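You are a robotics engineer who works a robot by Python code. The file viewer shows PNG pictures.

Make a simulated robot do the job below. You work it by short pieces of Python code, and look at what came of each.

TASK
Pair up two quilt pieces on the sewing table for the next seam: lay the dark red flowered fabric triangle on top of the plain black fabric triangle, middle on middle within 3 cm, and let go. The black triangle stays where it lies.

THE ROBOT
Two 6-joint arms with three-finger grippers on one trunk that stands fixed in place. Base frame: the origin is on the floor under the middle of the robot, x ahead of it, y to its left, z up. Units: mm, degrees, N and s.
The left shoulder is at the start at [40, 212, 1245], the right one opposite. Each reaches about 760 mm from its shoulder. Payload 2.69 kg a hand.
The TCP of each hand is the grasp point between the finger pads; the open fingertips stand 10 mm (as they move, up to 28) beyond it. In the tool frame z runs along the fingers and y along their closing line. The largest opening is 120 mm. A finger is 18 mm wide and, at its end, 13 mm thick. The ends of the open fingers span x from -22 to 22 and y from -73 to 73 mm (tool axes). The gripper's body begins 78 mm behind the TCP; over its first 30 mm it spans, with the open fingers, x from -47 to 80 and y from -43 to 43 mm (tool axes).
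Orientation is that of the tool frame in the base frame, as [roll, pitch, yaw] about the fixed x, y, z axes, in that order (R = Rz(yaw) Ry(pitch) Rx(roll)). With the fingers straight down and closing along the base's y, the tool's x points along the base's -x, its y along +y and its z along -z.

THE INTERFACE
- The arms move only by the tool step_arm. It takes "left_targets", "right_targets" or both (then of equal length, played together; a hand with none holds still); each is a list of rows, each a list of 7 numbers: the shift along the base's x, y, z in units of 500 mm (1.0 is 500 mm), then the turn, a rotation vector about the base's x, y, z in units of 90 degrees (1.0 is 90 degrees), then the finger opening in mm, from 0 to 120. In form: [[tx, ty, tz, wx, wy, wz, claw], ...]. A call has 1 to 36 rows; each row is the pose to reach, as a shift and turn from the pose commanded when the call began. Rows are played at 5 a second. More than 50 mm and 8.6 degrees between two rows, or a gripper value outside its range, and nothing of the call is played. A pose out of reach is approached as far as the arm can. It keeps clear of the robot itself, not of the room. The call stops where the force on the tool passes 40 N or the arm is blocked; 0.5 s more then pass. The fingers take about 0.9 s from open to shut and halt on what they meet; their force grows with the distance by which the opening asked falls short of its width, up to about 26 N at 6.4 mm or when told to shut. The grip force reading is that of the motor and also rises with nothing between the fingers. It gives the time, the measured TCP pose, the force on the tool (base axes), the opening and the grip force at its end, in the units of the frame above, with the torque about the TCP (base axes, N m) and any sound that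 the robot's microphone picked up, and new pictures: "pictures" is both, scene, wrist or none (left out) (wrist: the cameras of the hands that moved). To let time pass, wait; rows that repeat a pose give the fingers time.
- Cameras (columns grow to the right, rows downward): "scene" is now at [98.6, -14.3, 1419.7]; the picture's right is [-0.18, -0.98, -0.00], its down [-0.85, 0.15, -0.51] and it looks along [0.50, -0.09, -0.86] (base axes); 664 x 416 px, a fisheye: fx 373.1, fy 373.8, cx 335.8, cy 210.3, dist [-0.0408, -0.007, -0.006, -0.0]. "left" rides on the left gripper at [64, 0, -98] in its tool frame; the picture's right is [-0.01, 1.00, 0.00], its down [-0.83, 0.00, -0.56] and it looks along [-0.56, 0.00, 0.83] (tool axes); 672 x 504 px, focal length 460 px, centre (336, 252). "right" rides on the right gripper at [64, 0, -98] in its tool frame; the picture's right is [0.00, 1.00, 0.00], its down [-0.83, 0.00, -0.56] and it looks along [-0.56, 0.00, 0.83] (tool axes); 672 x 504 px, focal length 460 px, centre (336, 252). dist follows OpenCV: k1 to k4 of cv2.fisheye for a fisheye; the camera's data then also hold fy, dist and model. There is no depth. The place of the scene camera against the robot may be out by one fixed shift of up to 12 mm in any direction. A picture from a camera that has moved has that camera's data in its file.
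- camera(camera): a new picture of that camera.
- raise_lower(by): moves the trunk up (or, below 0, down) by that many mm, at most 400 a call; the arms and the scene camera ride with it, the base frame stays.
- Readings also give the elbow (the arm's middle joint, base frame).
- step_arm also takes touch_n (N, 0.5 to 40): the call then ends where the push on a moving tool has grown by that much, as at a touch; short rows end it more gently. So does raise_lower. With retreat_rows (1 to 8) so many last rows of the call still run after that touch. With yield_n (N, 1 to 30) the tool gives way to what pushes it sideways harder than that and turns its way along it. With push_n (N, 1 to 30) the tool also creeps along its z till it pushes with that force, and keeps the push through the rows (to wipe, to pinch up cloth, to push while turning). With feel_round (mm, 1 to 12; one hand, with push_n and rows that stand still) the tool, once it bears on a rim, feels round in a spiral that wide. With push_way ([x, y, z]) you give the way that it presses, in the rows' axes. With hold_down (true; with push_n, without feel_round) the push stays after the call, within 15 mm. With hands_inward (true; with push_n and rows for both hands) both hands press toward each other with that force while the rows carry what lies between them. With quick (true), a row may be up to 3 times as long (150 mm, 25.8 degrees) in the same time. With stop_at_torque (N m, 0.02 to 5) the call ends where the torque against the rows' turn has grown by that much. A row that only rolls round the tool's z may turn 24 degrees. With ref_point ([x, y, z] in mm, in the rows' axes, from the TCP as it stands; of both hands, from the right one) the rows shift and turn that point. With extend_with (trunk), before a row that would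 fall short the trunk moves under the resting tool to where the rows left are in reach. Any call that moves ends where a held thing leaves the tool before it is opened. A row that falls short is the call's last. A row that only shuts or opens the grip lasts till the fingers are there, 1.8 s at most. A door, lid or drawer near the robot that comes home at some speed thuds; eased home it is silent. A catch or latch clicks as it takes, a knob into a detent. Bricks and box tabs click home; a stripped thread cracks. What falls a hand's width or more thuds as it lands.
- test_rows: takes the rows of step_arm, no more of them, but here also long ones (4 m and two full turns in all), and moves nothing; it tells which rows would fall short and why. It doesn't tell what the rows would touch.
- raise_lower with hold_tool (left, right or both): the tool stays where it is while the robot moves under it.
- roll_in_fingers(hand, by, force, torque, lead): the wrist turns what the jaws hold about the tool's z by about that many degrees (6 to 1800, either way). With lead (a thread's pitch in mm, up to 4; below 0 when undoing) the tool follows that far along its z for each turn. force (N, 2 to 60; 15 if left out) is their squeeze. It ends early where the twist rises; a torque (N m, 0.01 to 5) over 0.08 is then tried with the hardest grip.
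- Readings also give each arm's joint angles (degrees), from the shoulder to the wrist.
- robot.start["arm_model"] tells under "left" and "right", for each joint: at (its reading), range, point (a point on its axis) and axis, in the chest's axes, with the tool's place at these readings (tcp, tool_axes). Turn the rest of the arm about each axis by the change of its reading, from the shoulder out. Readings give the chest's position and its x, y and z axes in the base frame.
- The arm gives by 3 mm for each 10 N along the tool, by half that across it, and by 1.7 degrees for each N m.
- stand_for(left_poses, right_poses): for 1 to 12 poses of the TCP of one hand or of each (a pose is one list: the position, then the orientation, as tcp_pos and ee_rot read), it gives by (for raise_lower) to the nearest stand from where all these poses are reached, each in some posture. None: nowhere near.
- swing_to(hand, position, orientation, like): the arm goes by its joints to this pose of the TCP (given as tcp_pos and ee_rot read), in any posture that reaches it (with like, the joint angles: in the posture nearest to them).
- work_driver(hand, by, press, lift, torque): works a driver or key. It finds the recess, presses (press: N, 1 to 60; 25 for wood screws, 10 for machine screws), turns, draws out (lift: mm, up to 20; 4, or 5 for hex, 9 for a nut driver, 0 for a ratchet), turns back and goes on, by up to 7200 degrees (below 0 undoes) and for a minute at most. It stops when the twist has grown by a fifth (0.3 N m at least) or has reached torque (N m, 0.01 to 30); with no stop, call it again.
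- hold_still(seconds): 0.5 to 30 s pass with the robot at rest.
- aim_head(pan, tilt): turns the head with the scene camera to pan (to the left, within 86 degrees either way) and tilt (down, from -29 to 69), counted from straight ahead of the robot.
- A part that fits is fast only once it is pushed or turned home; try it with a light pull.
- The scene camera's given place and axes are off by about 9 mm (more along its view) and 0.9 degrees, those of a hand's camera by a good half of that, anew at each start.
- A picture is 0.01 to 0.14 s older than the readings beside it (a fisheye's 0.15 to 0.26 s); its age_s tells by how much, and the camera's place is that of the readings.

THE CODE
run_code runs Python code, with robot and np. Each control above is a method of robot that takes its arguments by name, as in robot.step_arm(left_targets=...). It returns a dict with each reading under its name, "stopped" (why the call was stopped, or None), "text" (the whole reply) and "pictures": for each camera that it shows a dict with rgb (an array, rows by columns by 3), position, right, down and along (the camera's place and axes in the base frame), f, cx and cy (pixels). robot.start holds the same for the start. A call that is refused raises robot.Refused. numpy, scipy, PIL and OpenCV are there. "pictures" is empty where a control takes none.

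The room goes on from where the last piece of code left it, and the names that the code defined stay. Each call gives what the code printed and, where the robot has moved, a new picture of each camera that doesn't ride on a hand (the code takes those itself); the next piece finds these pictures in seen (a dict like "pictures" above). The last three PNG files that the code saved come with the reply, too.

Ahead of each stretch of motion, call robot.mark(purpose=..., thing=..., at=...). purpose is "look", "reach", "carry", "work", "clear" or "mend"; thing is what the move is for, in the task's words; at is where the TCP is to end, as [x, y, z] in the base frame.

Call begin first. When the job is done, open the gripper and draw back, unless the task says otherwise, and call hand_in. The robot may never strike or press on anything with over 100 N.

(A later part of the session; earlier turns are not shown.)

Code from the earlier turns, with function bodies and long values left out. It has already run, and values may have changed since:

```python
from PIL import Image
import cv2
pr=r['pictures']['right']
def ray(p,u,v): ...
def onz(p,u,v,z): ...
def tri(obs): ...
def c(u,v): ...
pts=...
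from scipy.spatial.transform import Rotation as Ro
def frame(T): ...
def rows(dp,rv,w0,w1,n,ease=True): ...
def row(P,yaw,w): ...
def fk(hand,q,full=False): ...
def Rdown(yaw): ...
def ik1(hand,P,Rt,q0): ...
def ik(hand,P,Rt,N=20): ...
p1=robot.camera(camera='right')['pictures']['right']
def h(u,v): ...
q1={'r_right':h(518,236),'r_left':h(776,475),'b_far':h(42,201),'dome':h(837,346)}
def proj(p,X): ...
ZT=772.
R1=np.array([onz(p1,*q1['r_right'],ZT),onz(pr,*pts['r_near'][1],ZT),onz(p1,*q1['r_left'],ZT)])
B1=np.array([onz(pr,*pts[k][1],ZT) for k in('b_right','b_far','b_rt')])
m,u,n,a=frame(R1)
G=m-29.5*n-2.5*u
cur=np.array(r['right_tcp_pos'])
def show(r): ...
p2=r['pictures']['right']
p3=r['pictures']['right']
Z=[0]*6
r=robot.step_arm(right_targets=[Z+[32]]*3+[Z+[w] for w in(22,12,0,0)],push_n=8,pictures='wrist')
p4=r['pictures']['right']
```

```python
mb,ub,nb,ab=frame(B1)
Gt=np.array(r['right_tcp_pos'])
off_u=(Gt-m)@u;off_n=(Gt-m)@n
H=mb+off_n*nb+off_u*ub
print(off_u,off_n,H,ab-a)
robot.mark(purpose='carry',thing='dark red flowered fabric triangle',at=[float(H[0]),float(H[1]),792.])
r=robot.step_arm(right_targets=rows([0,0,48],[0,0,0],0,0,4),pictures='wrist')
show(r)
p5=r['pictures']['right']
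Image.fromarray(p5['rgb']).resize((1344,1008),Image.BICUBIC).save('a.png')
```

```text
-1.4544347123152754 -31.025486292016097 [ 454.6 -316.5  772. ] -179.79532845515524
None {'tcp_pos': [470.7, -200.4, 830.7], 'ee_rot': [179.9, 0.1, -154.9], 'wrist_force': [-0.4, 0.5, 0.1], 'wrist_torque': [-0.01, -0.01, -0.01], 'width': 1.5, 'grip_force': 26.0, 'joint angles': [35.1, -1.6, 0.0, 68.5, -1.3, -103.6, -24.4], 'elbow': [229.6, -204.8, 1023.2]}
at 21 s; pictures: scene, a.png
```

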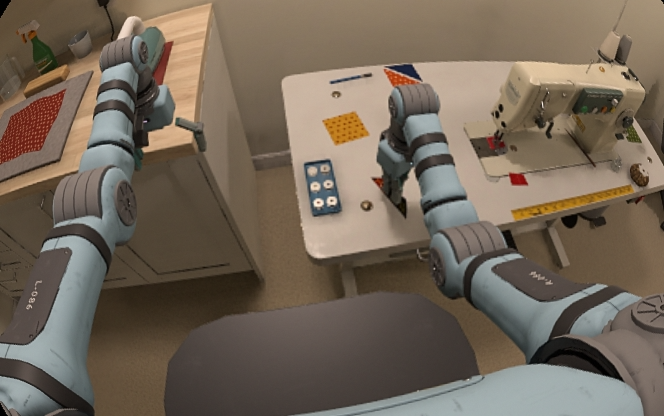

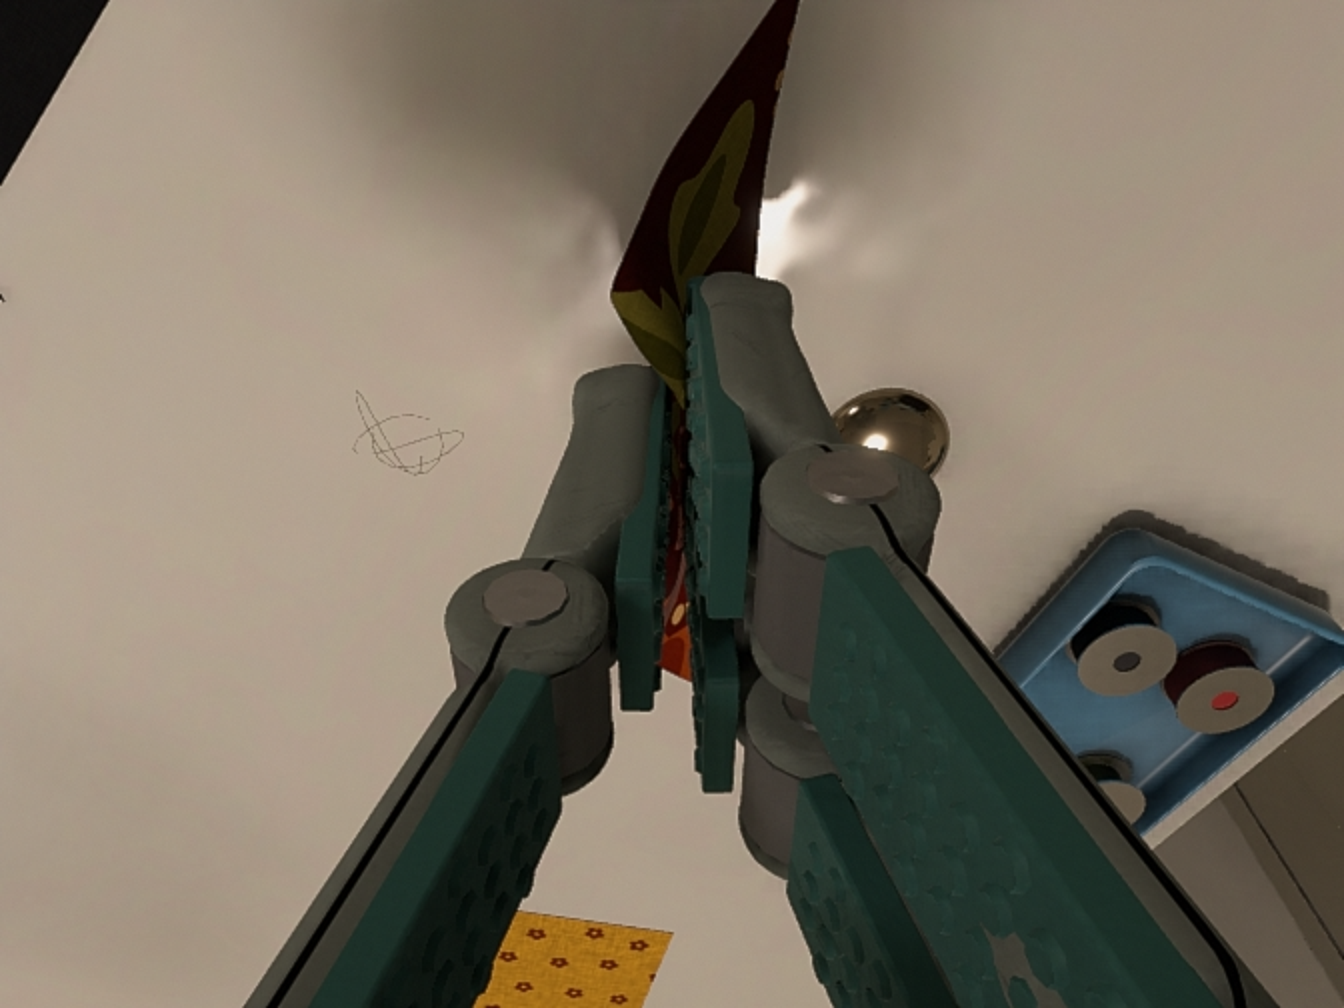

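```python
cur=np.array(r['right_tcp_pos'])
v=np.array([.3,.65]+[1]*20+[.65,.3]);S=np.cumsum(v)/v.sum()
d=np.array([H[0]-cur[0],H[1]-cur[1],0])
rr=[[float(x) for x in [d[0]*t/500,d[1]*t/500,-8*t**3/500,0,0,-179.5*t/90,0]] for t in S]
tt=robot.test_rows(right_targets=rr)['text'];print(tt)
if 'would fall short' not in tt:
    r=robot.step_arm(right_targets=rr,pictures='wrist')
    show(r)
    p6=r['pictures']['right']
    Image.fromarray(p6['rgb']).resize((1344,1008),Image.BICUBIC).save('a.png')
```

```text
every row is in reach
None {'tcp_pos': [455.8, -316.5, 823.4], 'ee_rot': [-180.0, 0.0, 25.7], 'wrist_force': [0.1, -0.1, 0.3], 'wrist_torque': [0.0, 0.01, 0.07], 'width': 1.5, 'grip_force': 25.5, 'joint angles': [32.9, 14.9, 0.0, 68.2, 12.8, -101.5, 148.6], 'elbow': [216.9, -288.2, 1024.7]}
at 26 s; pictures: scene, a.png
```

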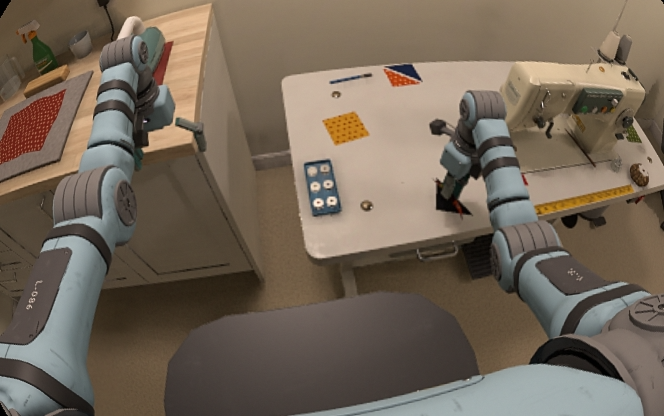

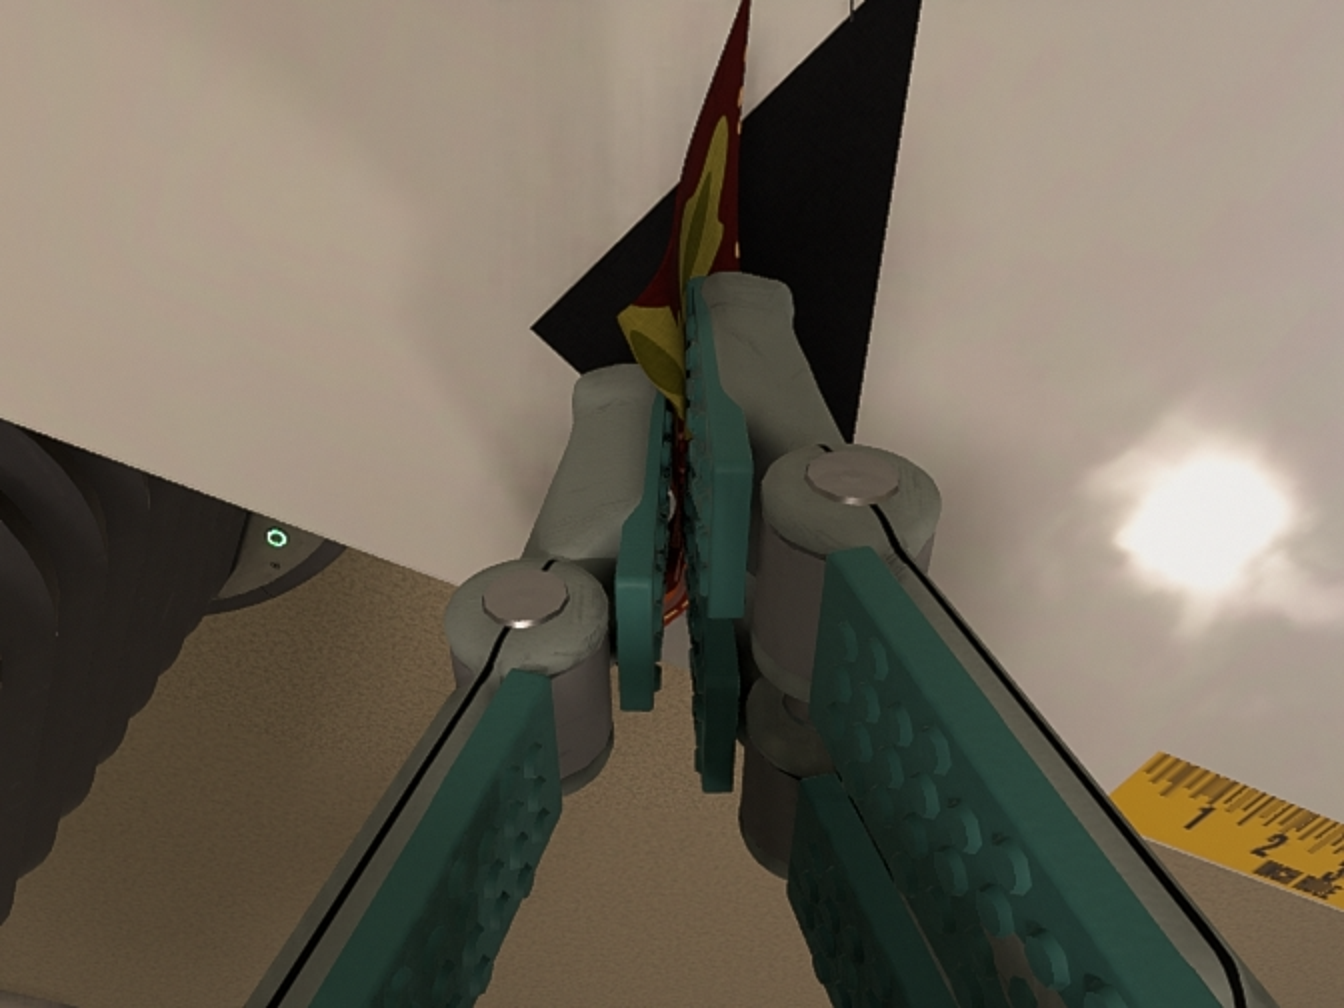

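```python
print('apex',onz(p6,*h(530,328),771),'hyp',onz(p6,*h(921,0),771),onz(p6,*h(853,440),771))
acc=np.mean([robot.camera(camera='scene')['pictures']['scene']['rgb'].astype(float) for _ in range(6)],0)
Image.fromarray((255*(acc/255)**.7).astype('uint8')).crop((420,160,490,230)).resize((980,980),Image.LANCZOS).save('a.png')
p6b=robot.camera(camera='right')['pictures']['right']
Image.fromarray((255*(p6b['rgb']/255)**.65).astype('uint8')).crop((250,0,450,350)).resize((800,1400),Image.LANCZOS).save('b.png')
pl=robot.camera(camera='left')['pictures']['left']
Image.fromarray(pl['rgb']).save('c.png')
```

```text
apex [ 445.  -293.9  771. ] hyp [ 517.2 -326.4  771. ] [ 450.7 -356.8  771. ]
at 26 s; pictures: a.png, b.png, c.png
```

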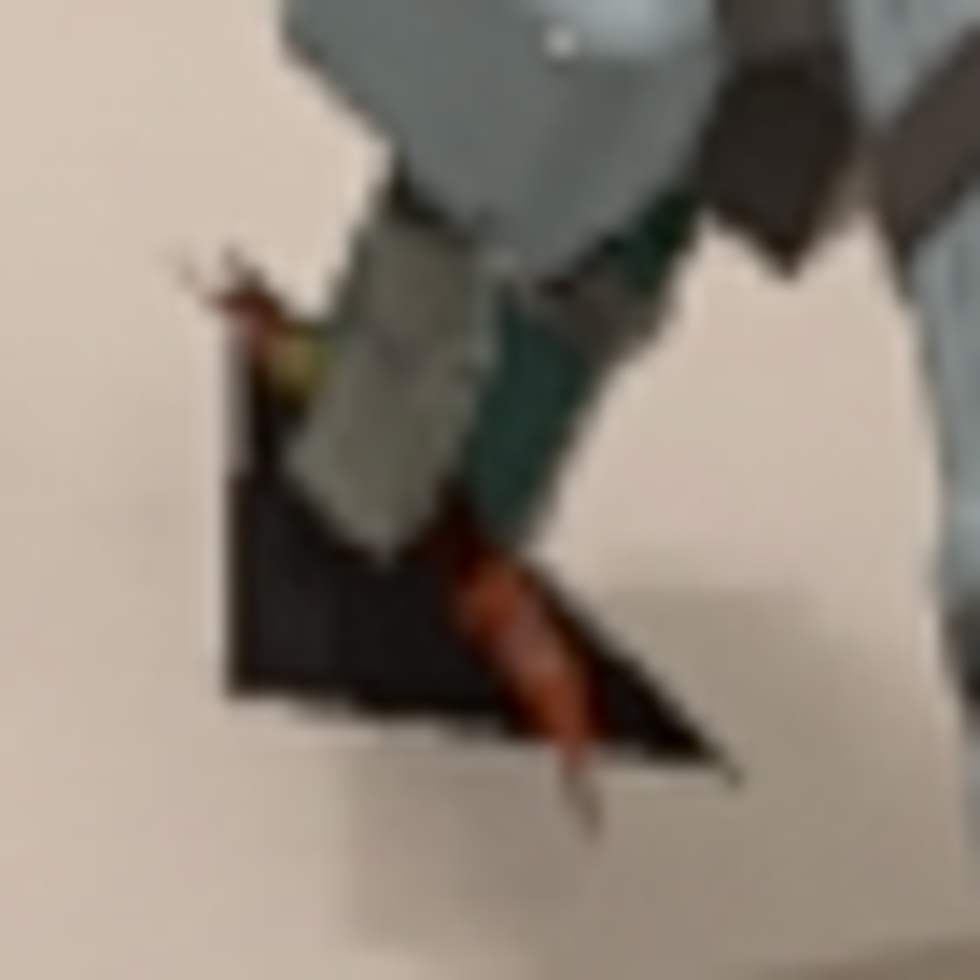

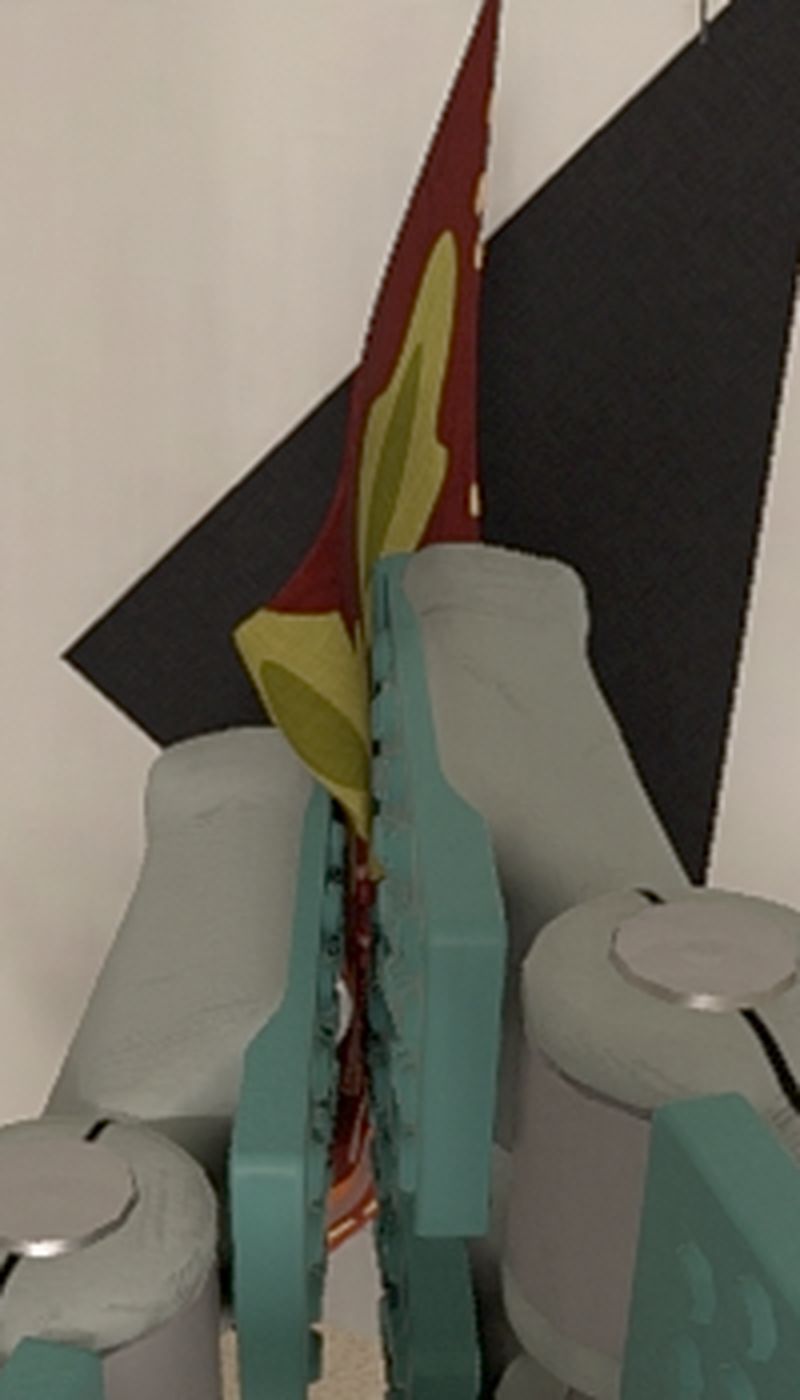

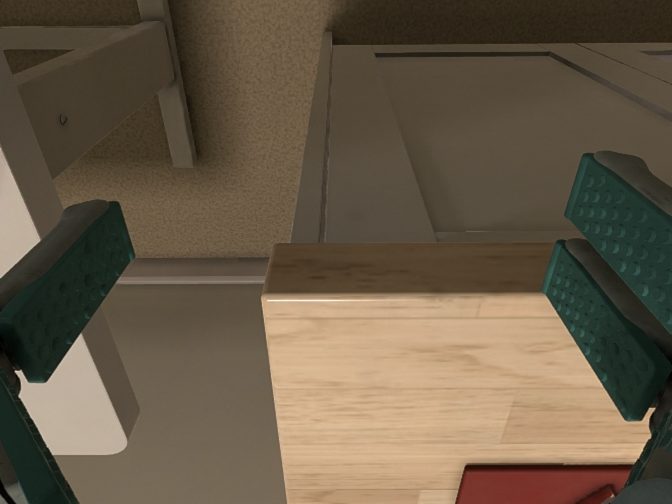

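```python
ps=robot.camera(camera='scene')['pictures']['scene']
def projf(p,X):
    d=np.array(X)-p['position'];c_=np.array([[[d@p['right'],d@p['down'],d@p['along']]]])
    K=np.array([[p['f'],0,p['cx']],[0,p['fy'],p['cy']],[0,0,1]])
    return cv2.fisheye.projectPoints(c_,np.zeros(3),np.zeros(3),K,np.array(p['dist'],float))[0].ravel()
B2=B1+[2.3,-1.5,-1]
off=np.mean([projf(ps,B2[i])-np.array(pts[k][0]) for i,k in enumerate(('b_right','b_far','b_rt'))],0);print(off)
Rt=Ro.from_euler('xyz',r['right_ee_rot'],degrees=True).as_matrix();T=np.array(r['right_tcp_pos'])
def cs(u,v):return np.array([420+u/14-.5,160+v/14-.5])+off
X,e=tri([(ps,*cs(175,265)),(p6b,*h(748,-12))]);print(X,e,Rt.T@(X-T))
for z in(780,785,790,795,800):print(z,Rt.T@(onz(ps,*cs(597,840),z)-T),Rt.T@(onz(ps,*cs(175,265),z)-T))
for X in([-9,-13,18],[9,-13,18],[-22,1,18],[-22,13,18]):print(X,(projf(ps,T+Rt@X)-off+.5-[420,160])*14)
```

```text
[ 2.5 -2.5]
[ 507.9 -301.9  789.5] [np.float64(0.5237608946734832), np.float64(0.5237608946733935)] [53.3  9.4 33.9]
780 [-56.2  -2.   43.4] [56.6 16.4 43.4]
785 [-57.2  -5.3  38.4] [54.7 12.9 38.4]
790 [-58.3  -8.7  33.4] [52.8  9.4 33.4]
795 [-59.3 -12.   28.4] [50.8  6.  28.4]
800 [-60.4 -15.3  23.4] [48.9  2.5 23.4]
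[-9, -13, 18] [377.7 562.4]
[9, -13, 18] [294.1 476.9]
[-22, 1, 18] [501.7 576.9]
[-22, 13, 18] [554.9 536.6]
at 26 s; pictures: none, as the robot has not moved
```

```python
ty=Rt[:,1].copy();ty[2]=0;ty/=np.linalg.norm(ty)
tx=np.array([-ty[1],ty[0],0])
path=[(6,-1),(16,-3),(24,-7),(26,-11),(23,-14.5),(18,-17.5),(13,-20),(10,-22)]
r=robot.step_arm(right_targets=[[float(x) for x in [ty[0]*a_/500,ty[1]*a_/500,b_/500,0,0,0,0]] for a_,b_ in path],pictures='wrist')
show(r)
def look():
    global pw,ps
    pw=robot.camera(camera='right')['pictures']['right']
    Image.fromarray((255*(pw['rgb']/255)**.7).astype('uint8')).resize((1344,1008),Image.BICUBIC).save('a.png')
    L=[robot.camera(camera='scene')['pictures']['scene'] for _ in range(6)];ps=L[0]
    acc=np.mean([x['rgb'].astype(float) for x in L],0)
    Image.fromarray((255*(acc/255)**.7).astype('uint8')).crop((420,160,490,230)).resize((980,980),Image.LANCZOS).save('b.png')
look()
```

```text
None {'tcp_pos': [458.6, -326.3, 802.3], 'ee_rot': [179.9, 0.0, 25.8], 'wrist_force': [0.1, 0.2, 0.5], 'wrist_torque': [-0.01, 0.01, 0.0], 'width': 1.5, 'grip_force': 25.9, 'joint angles': [33.7, 15.2, 0.0, 61.1, 12.7, -95.5, 146.7], 'elbow': [218.9, -287.8, 1026.1]}
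at 28 s; pictures: scene, a.png, b.png
```

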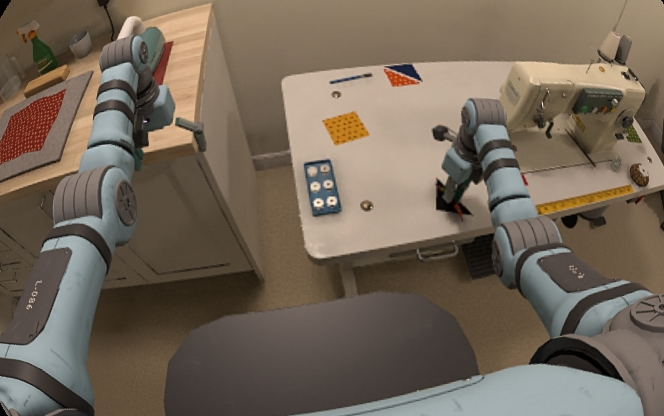

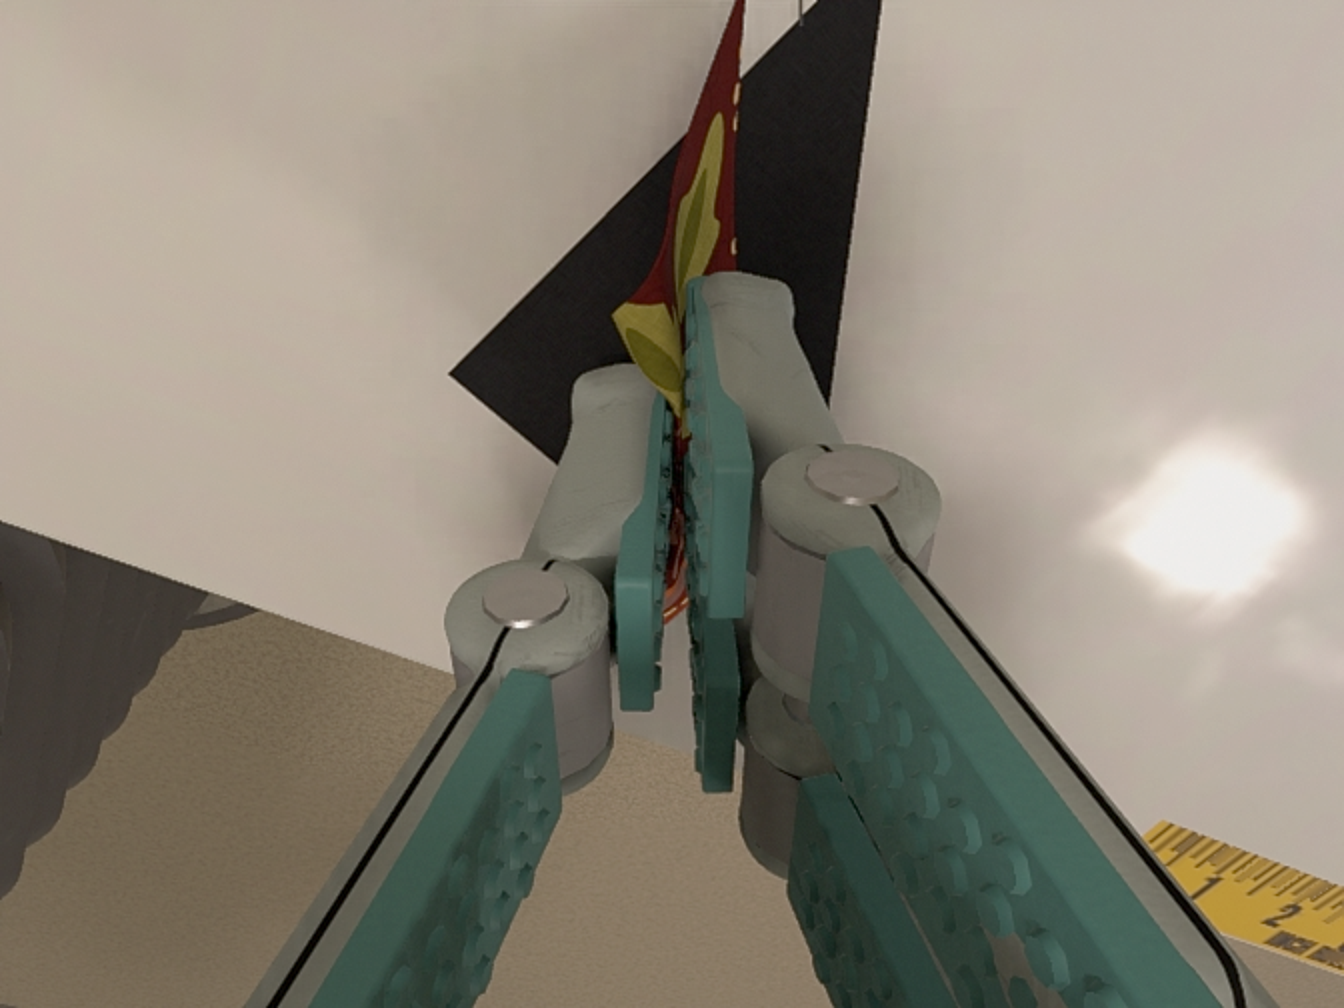

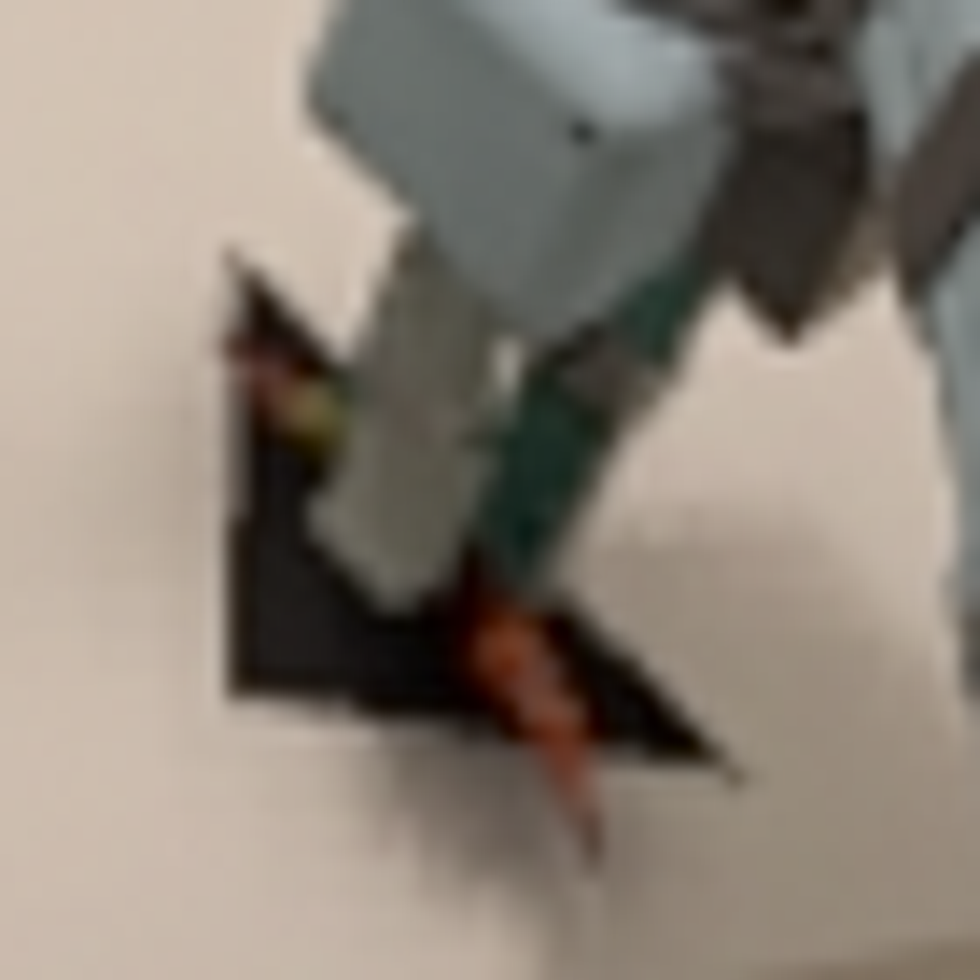

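```python
cur=np.array(r['right_tcp_pos'])
robot.mark(purpose='clear',thing='dark red flowered fabric triangle',at=[float(cur[0]),float(cur[1]),796.])
r=robot.step_arm(right_targets=[[0,0,z/500,0,0,0,w] for z,w in((-2,0),(-3,13),(-4,18),(-5,24),(-5.5,31),(-6,38))],pictures='wrist')
show(r);look()
```

```text
None {'tcp_pos': [459.9, -326.4, 796.5], 'ee_rot': [-179.9, 0.0, 25.6], 'wrist_force': [0.5, -0.4, 0.4], 'wrist_torque': [0.01, 0.0, 0.02], 'width': 38.4, 'grip_force': 0.0, 'joint angles': [34.3, 14.9, 0.0, 58.7, 12.4, -93.9, 146.7], 'elbow': [225.1, -288.1, 1029.3]}
at 30 s; pictures: scene, a.png, b.png
```

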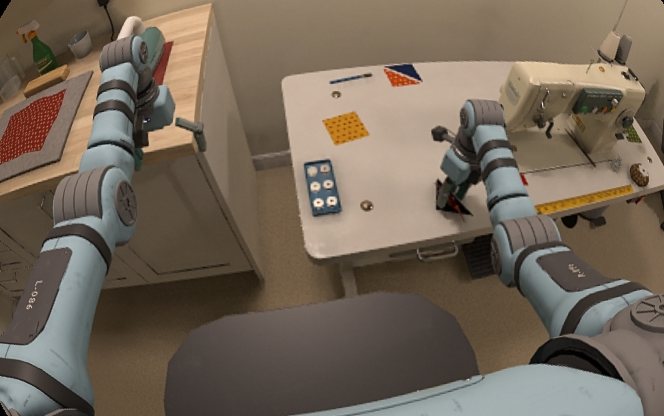

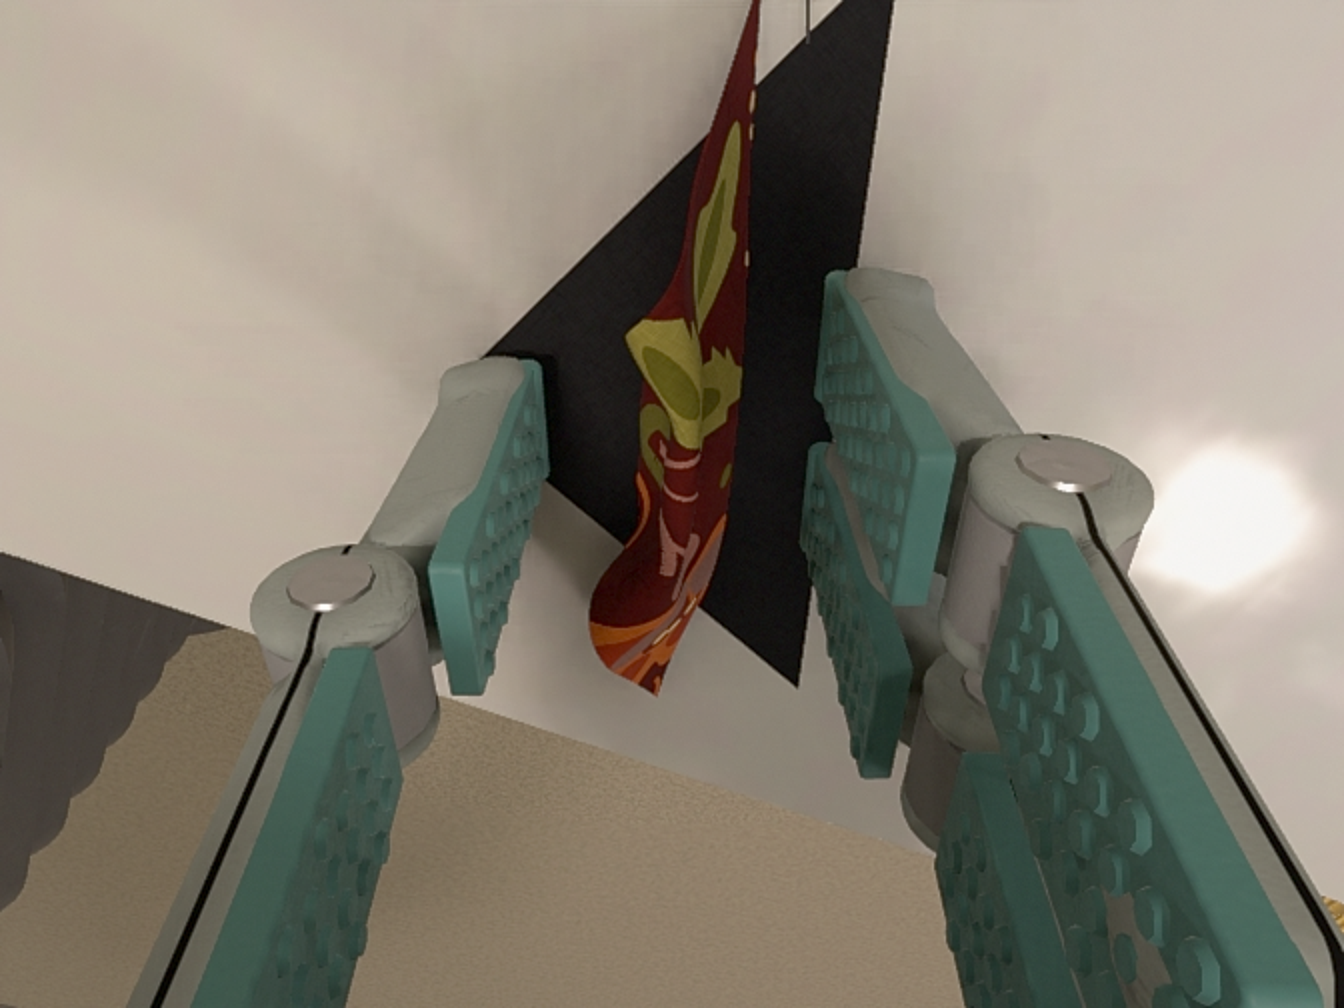

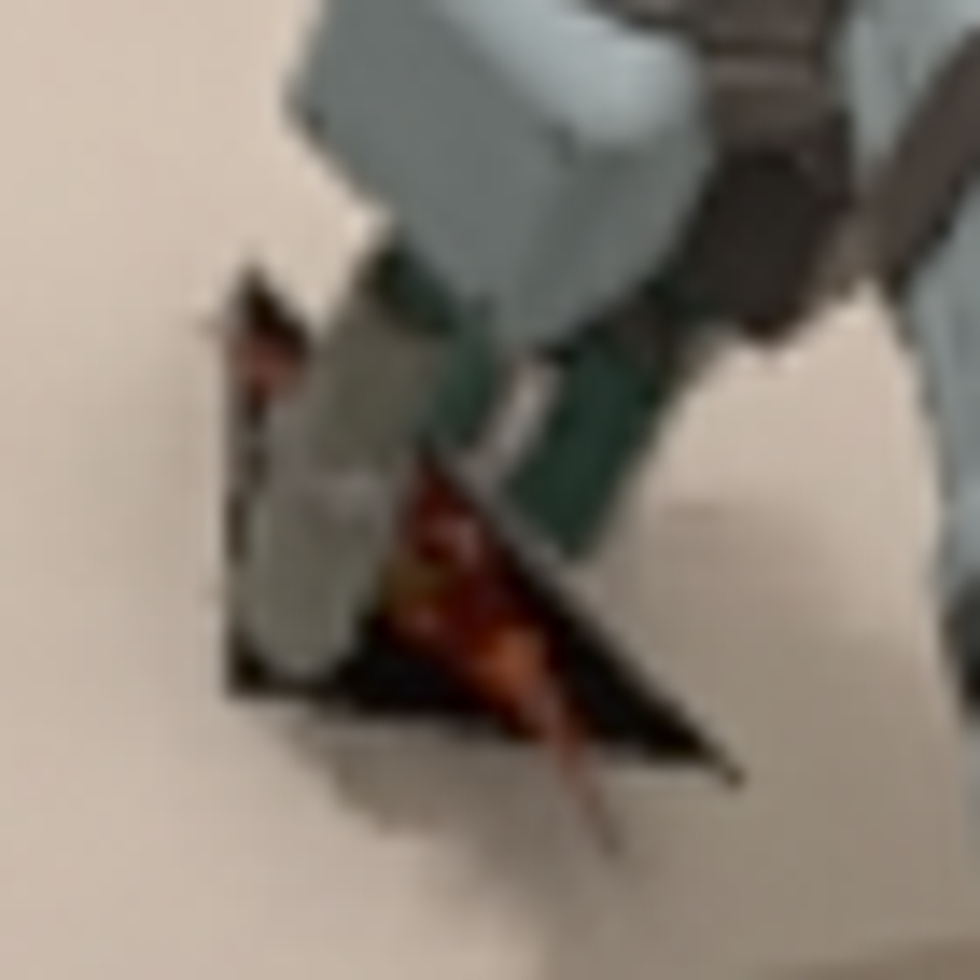

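```python
p7=pw;ps7=ps
r=robot.hold_still(seconds=2)
look()
```

```text
at 32 s; pictures: scene, a.png, b.png
```

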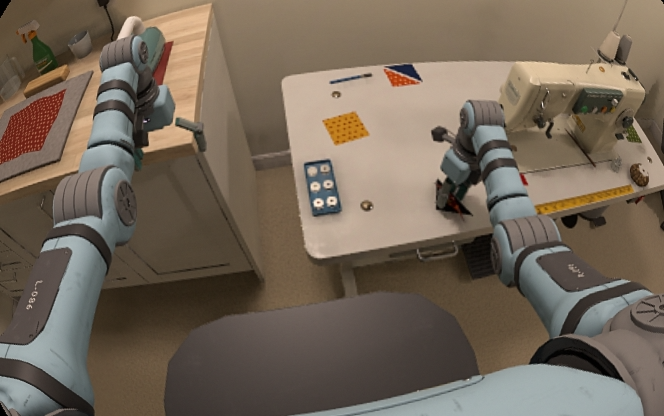

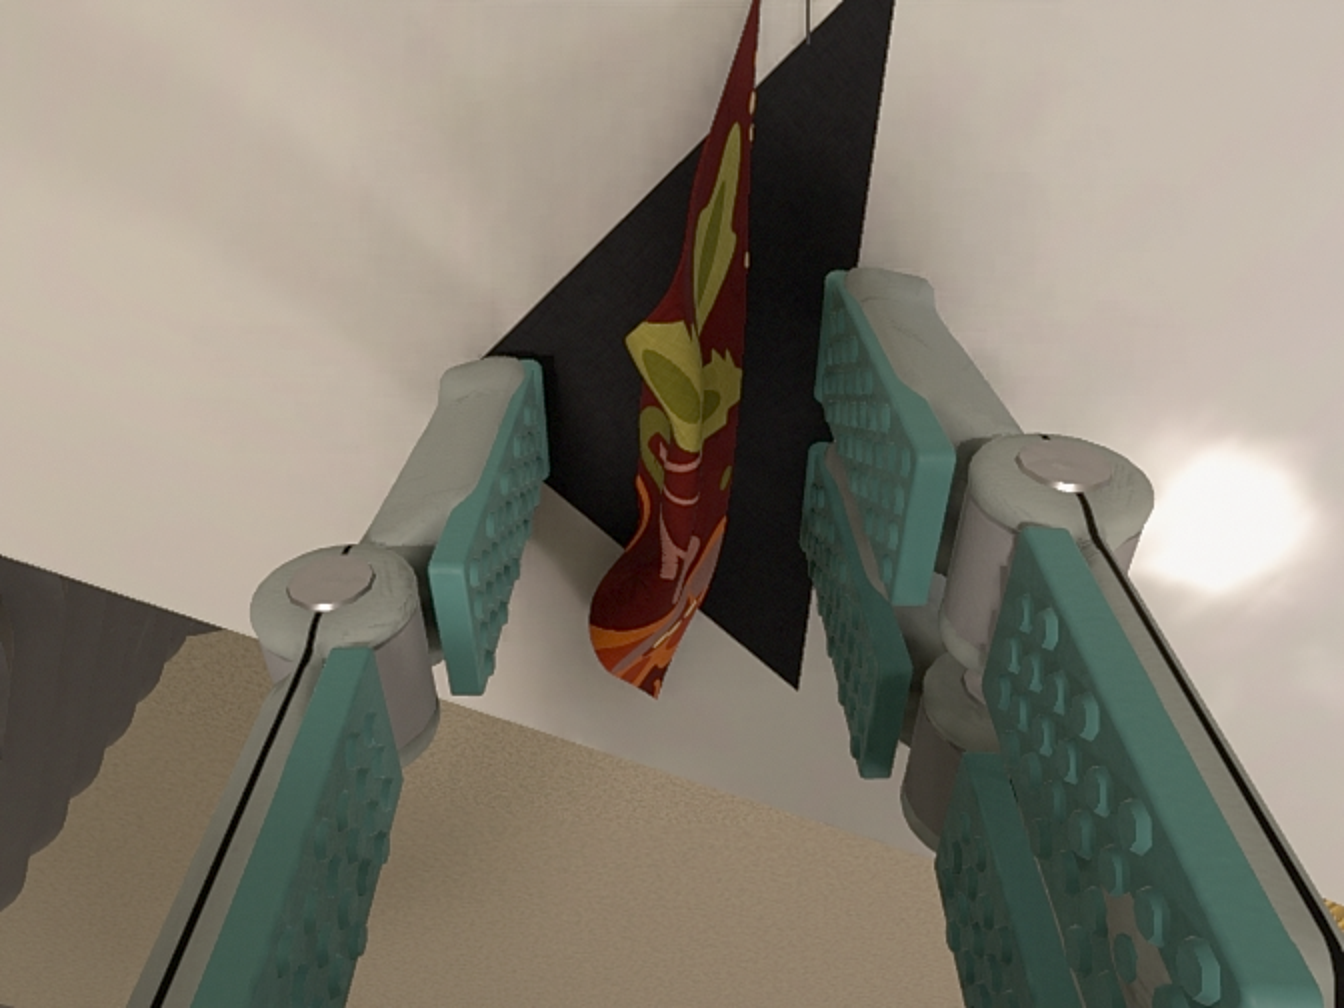

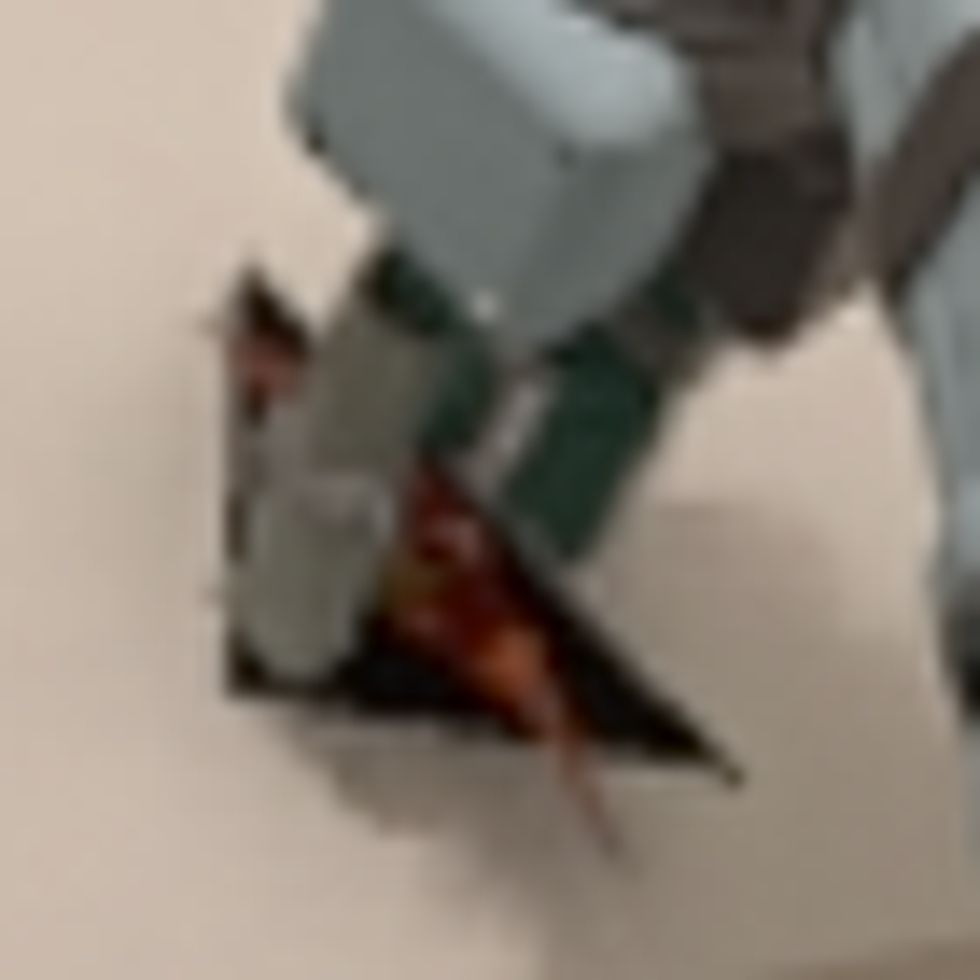

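```python
def avg(cam,n=8):
    L=[robot.camera(camera=cam)['pictures'][cam] for _ in range(n)]
    q=dict(L[0]);q['rgb']=np.mean([x['rgb'].astype(float) for x in L],0);return q
p8=avg('right');ps8=avg('scene',12)
Image.fromarray((255*np.clip(p8['rgb']/200,0,1)**.6).astype('uint8')).crop((270,130,410,360)).resize((840,1380),Image.LANCZOS).save('a.png')
Image.fromarray((255*np.clip(ps8['rgb']/200,0,1)**.55).astype('uint8')).crop((432,182,477,227)).resize((990,990),Image.BICUBIC).save('b.png')
# flat template, 8 px per mm: columns = height from long edge (right to left), rows = along the long edge
hh,aa=np.meshgrid(np.arange(70,-10,-1/8),np.arange(-65,65,1/8))
W=m+aa[...,None]*u-hh[...,None]*n
D=W-p1['position'];zz=D@p1['along']
tm=cv2.remap(p1['rgb'],(336+p1['f']*(D@p1['right'])/zz).astype('f4'),(252+p1['f']*(D@p1['down'])/zz).astype('f4'),cv2.INTER_CUBIC)
Image.fromarray((255*np.clip(tm/200,0,1)**.6).astype('uint8')).save('c.png')
show(r)
```

```text
None {'tcp_pos': [459.9, -326.4, 796.5], 'ee_rot': [-179.9, 0.0, 25.6], 'wrist_force': [-0.3, 0.0, -0.3], 'mean force': [0.05, -0.04, 0.0], 'wrist_torque': [0.0, 0.02, 0.0], 'width': 38.4, 'grip_force': 0.0, 'joint angles': [34.3, 14.9, 0.0, 58.8, 12.4, -94.0, 146.7], 'elbow': [217.7, -286.3, 1027.2]}
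at 32 s; pictures: a.png, b.png, c.png
```

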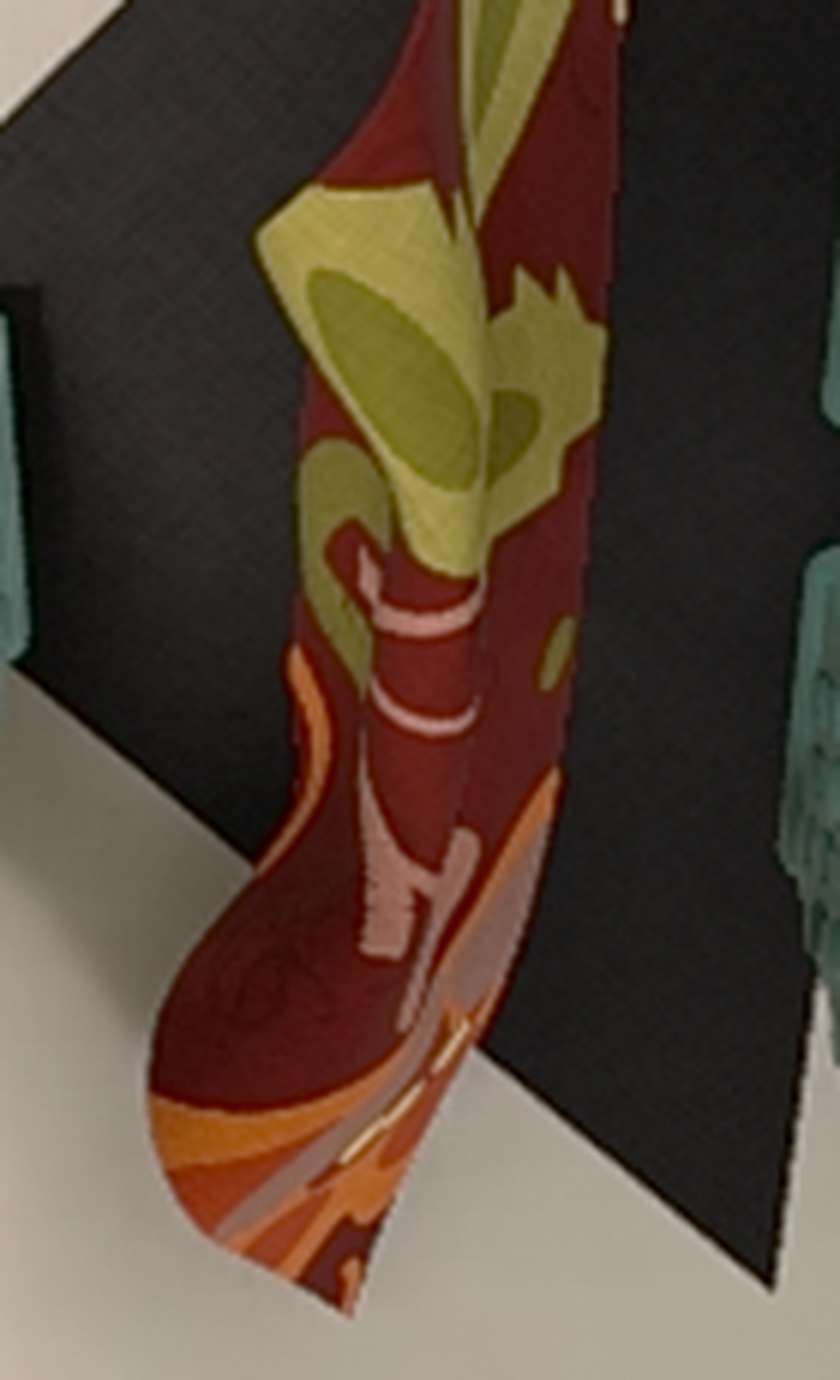

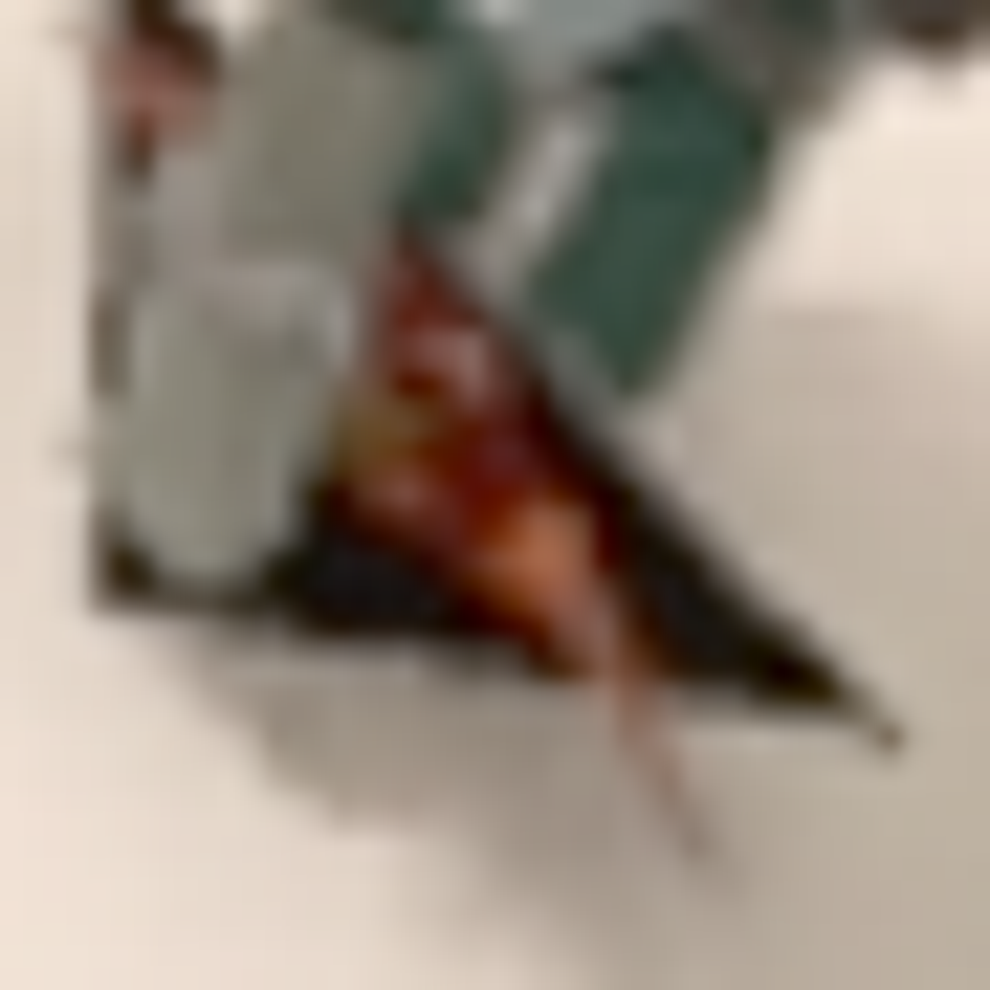

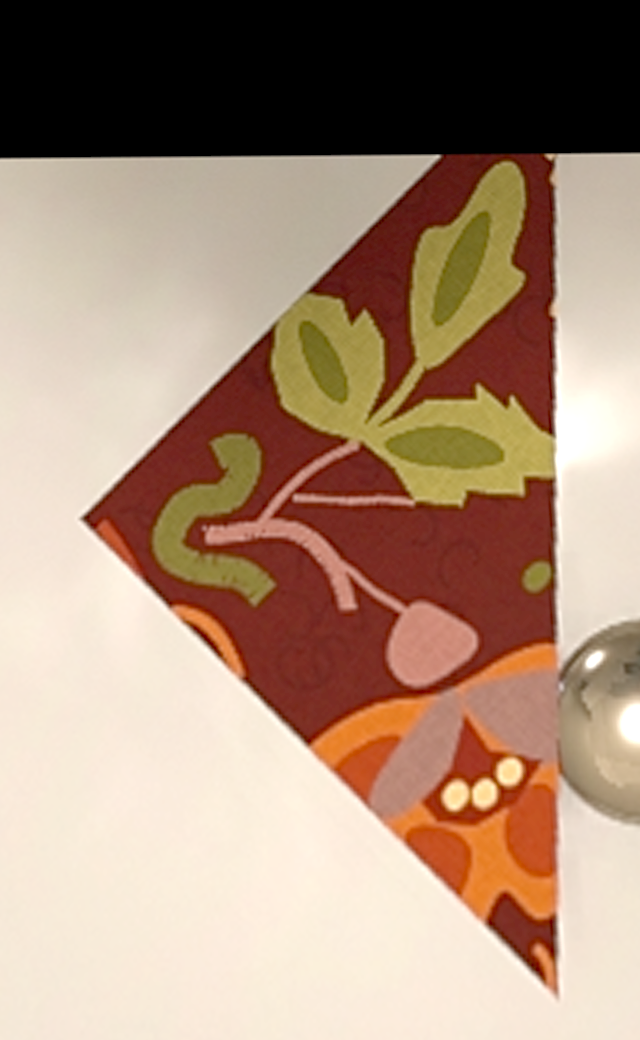

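```python
cur=np.array(r['right_tcp_pos'])
Rt=Ro.from_euler('xyz',r['right_ee_rot'],degrees=True).as_matrix()
tx=Rt[:,0].copy();tx[2]=0;ty=Rt[:,1].copy();ty[2]=0
def trow(x,y,z,w):
    d=tx*x+ty*y;return [float(d[0]/500),float(d[1]/500),z/500,0,0,0,w]
def tool(p_,u_,v_,z=771):return Rt.T@(onz(p_,*h(u_,v_),z)-np.array(r['right_tcp_pos']))
print('black hyp',tool(p8,893,0),tool(p8,798,690),'red hyp',tool(p8,759,0),tool(p8,738,440),tool(p8,657,698))
tgt=cur-9*tx-6*ty
robot.mark(purpose='mend',thing='dark red flowered fabric triangle',at=[float(tgt[0]),float(tgt[1]),789.])
r=robot.step_arm(right_targets=[trow(-4,0,2.5,28),trow(-9,0,5,14),trow(-9,0,5,0),trow(-9,0,9,0),trow(-9,-3,14,0),trow(-9,-9,16,0)])
show(r);look()
```

```text
black hyp [54.9 24.2 25.5] [-58.1  22.1  25.5] red hyp [54.8  8.4 25.5] [-4.8  8.6 25.5] [-60.4  -4.1  25.5]
None {'tcp_pos': [447.1, -322.1, 812.0], 'ee_rot': [180.0, -0.1, 25.6], 'wrist_force': [-0.1, 0.3, 0.1], 'wrist_torque': [0.0, 0.01, 0.02], 'width': 1.8, 'grip_force': 26.0, 'joint angles': [31.1, 15.6, 0.0, 68.1, 13.6, -99.8, 148.5], 'elbow': [209.9, -290.1, 1018.4]}
at 34 s; pictures: scene, a.png, b.png
```

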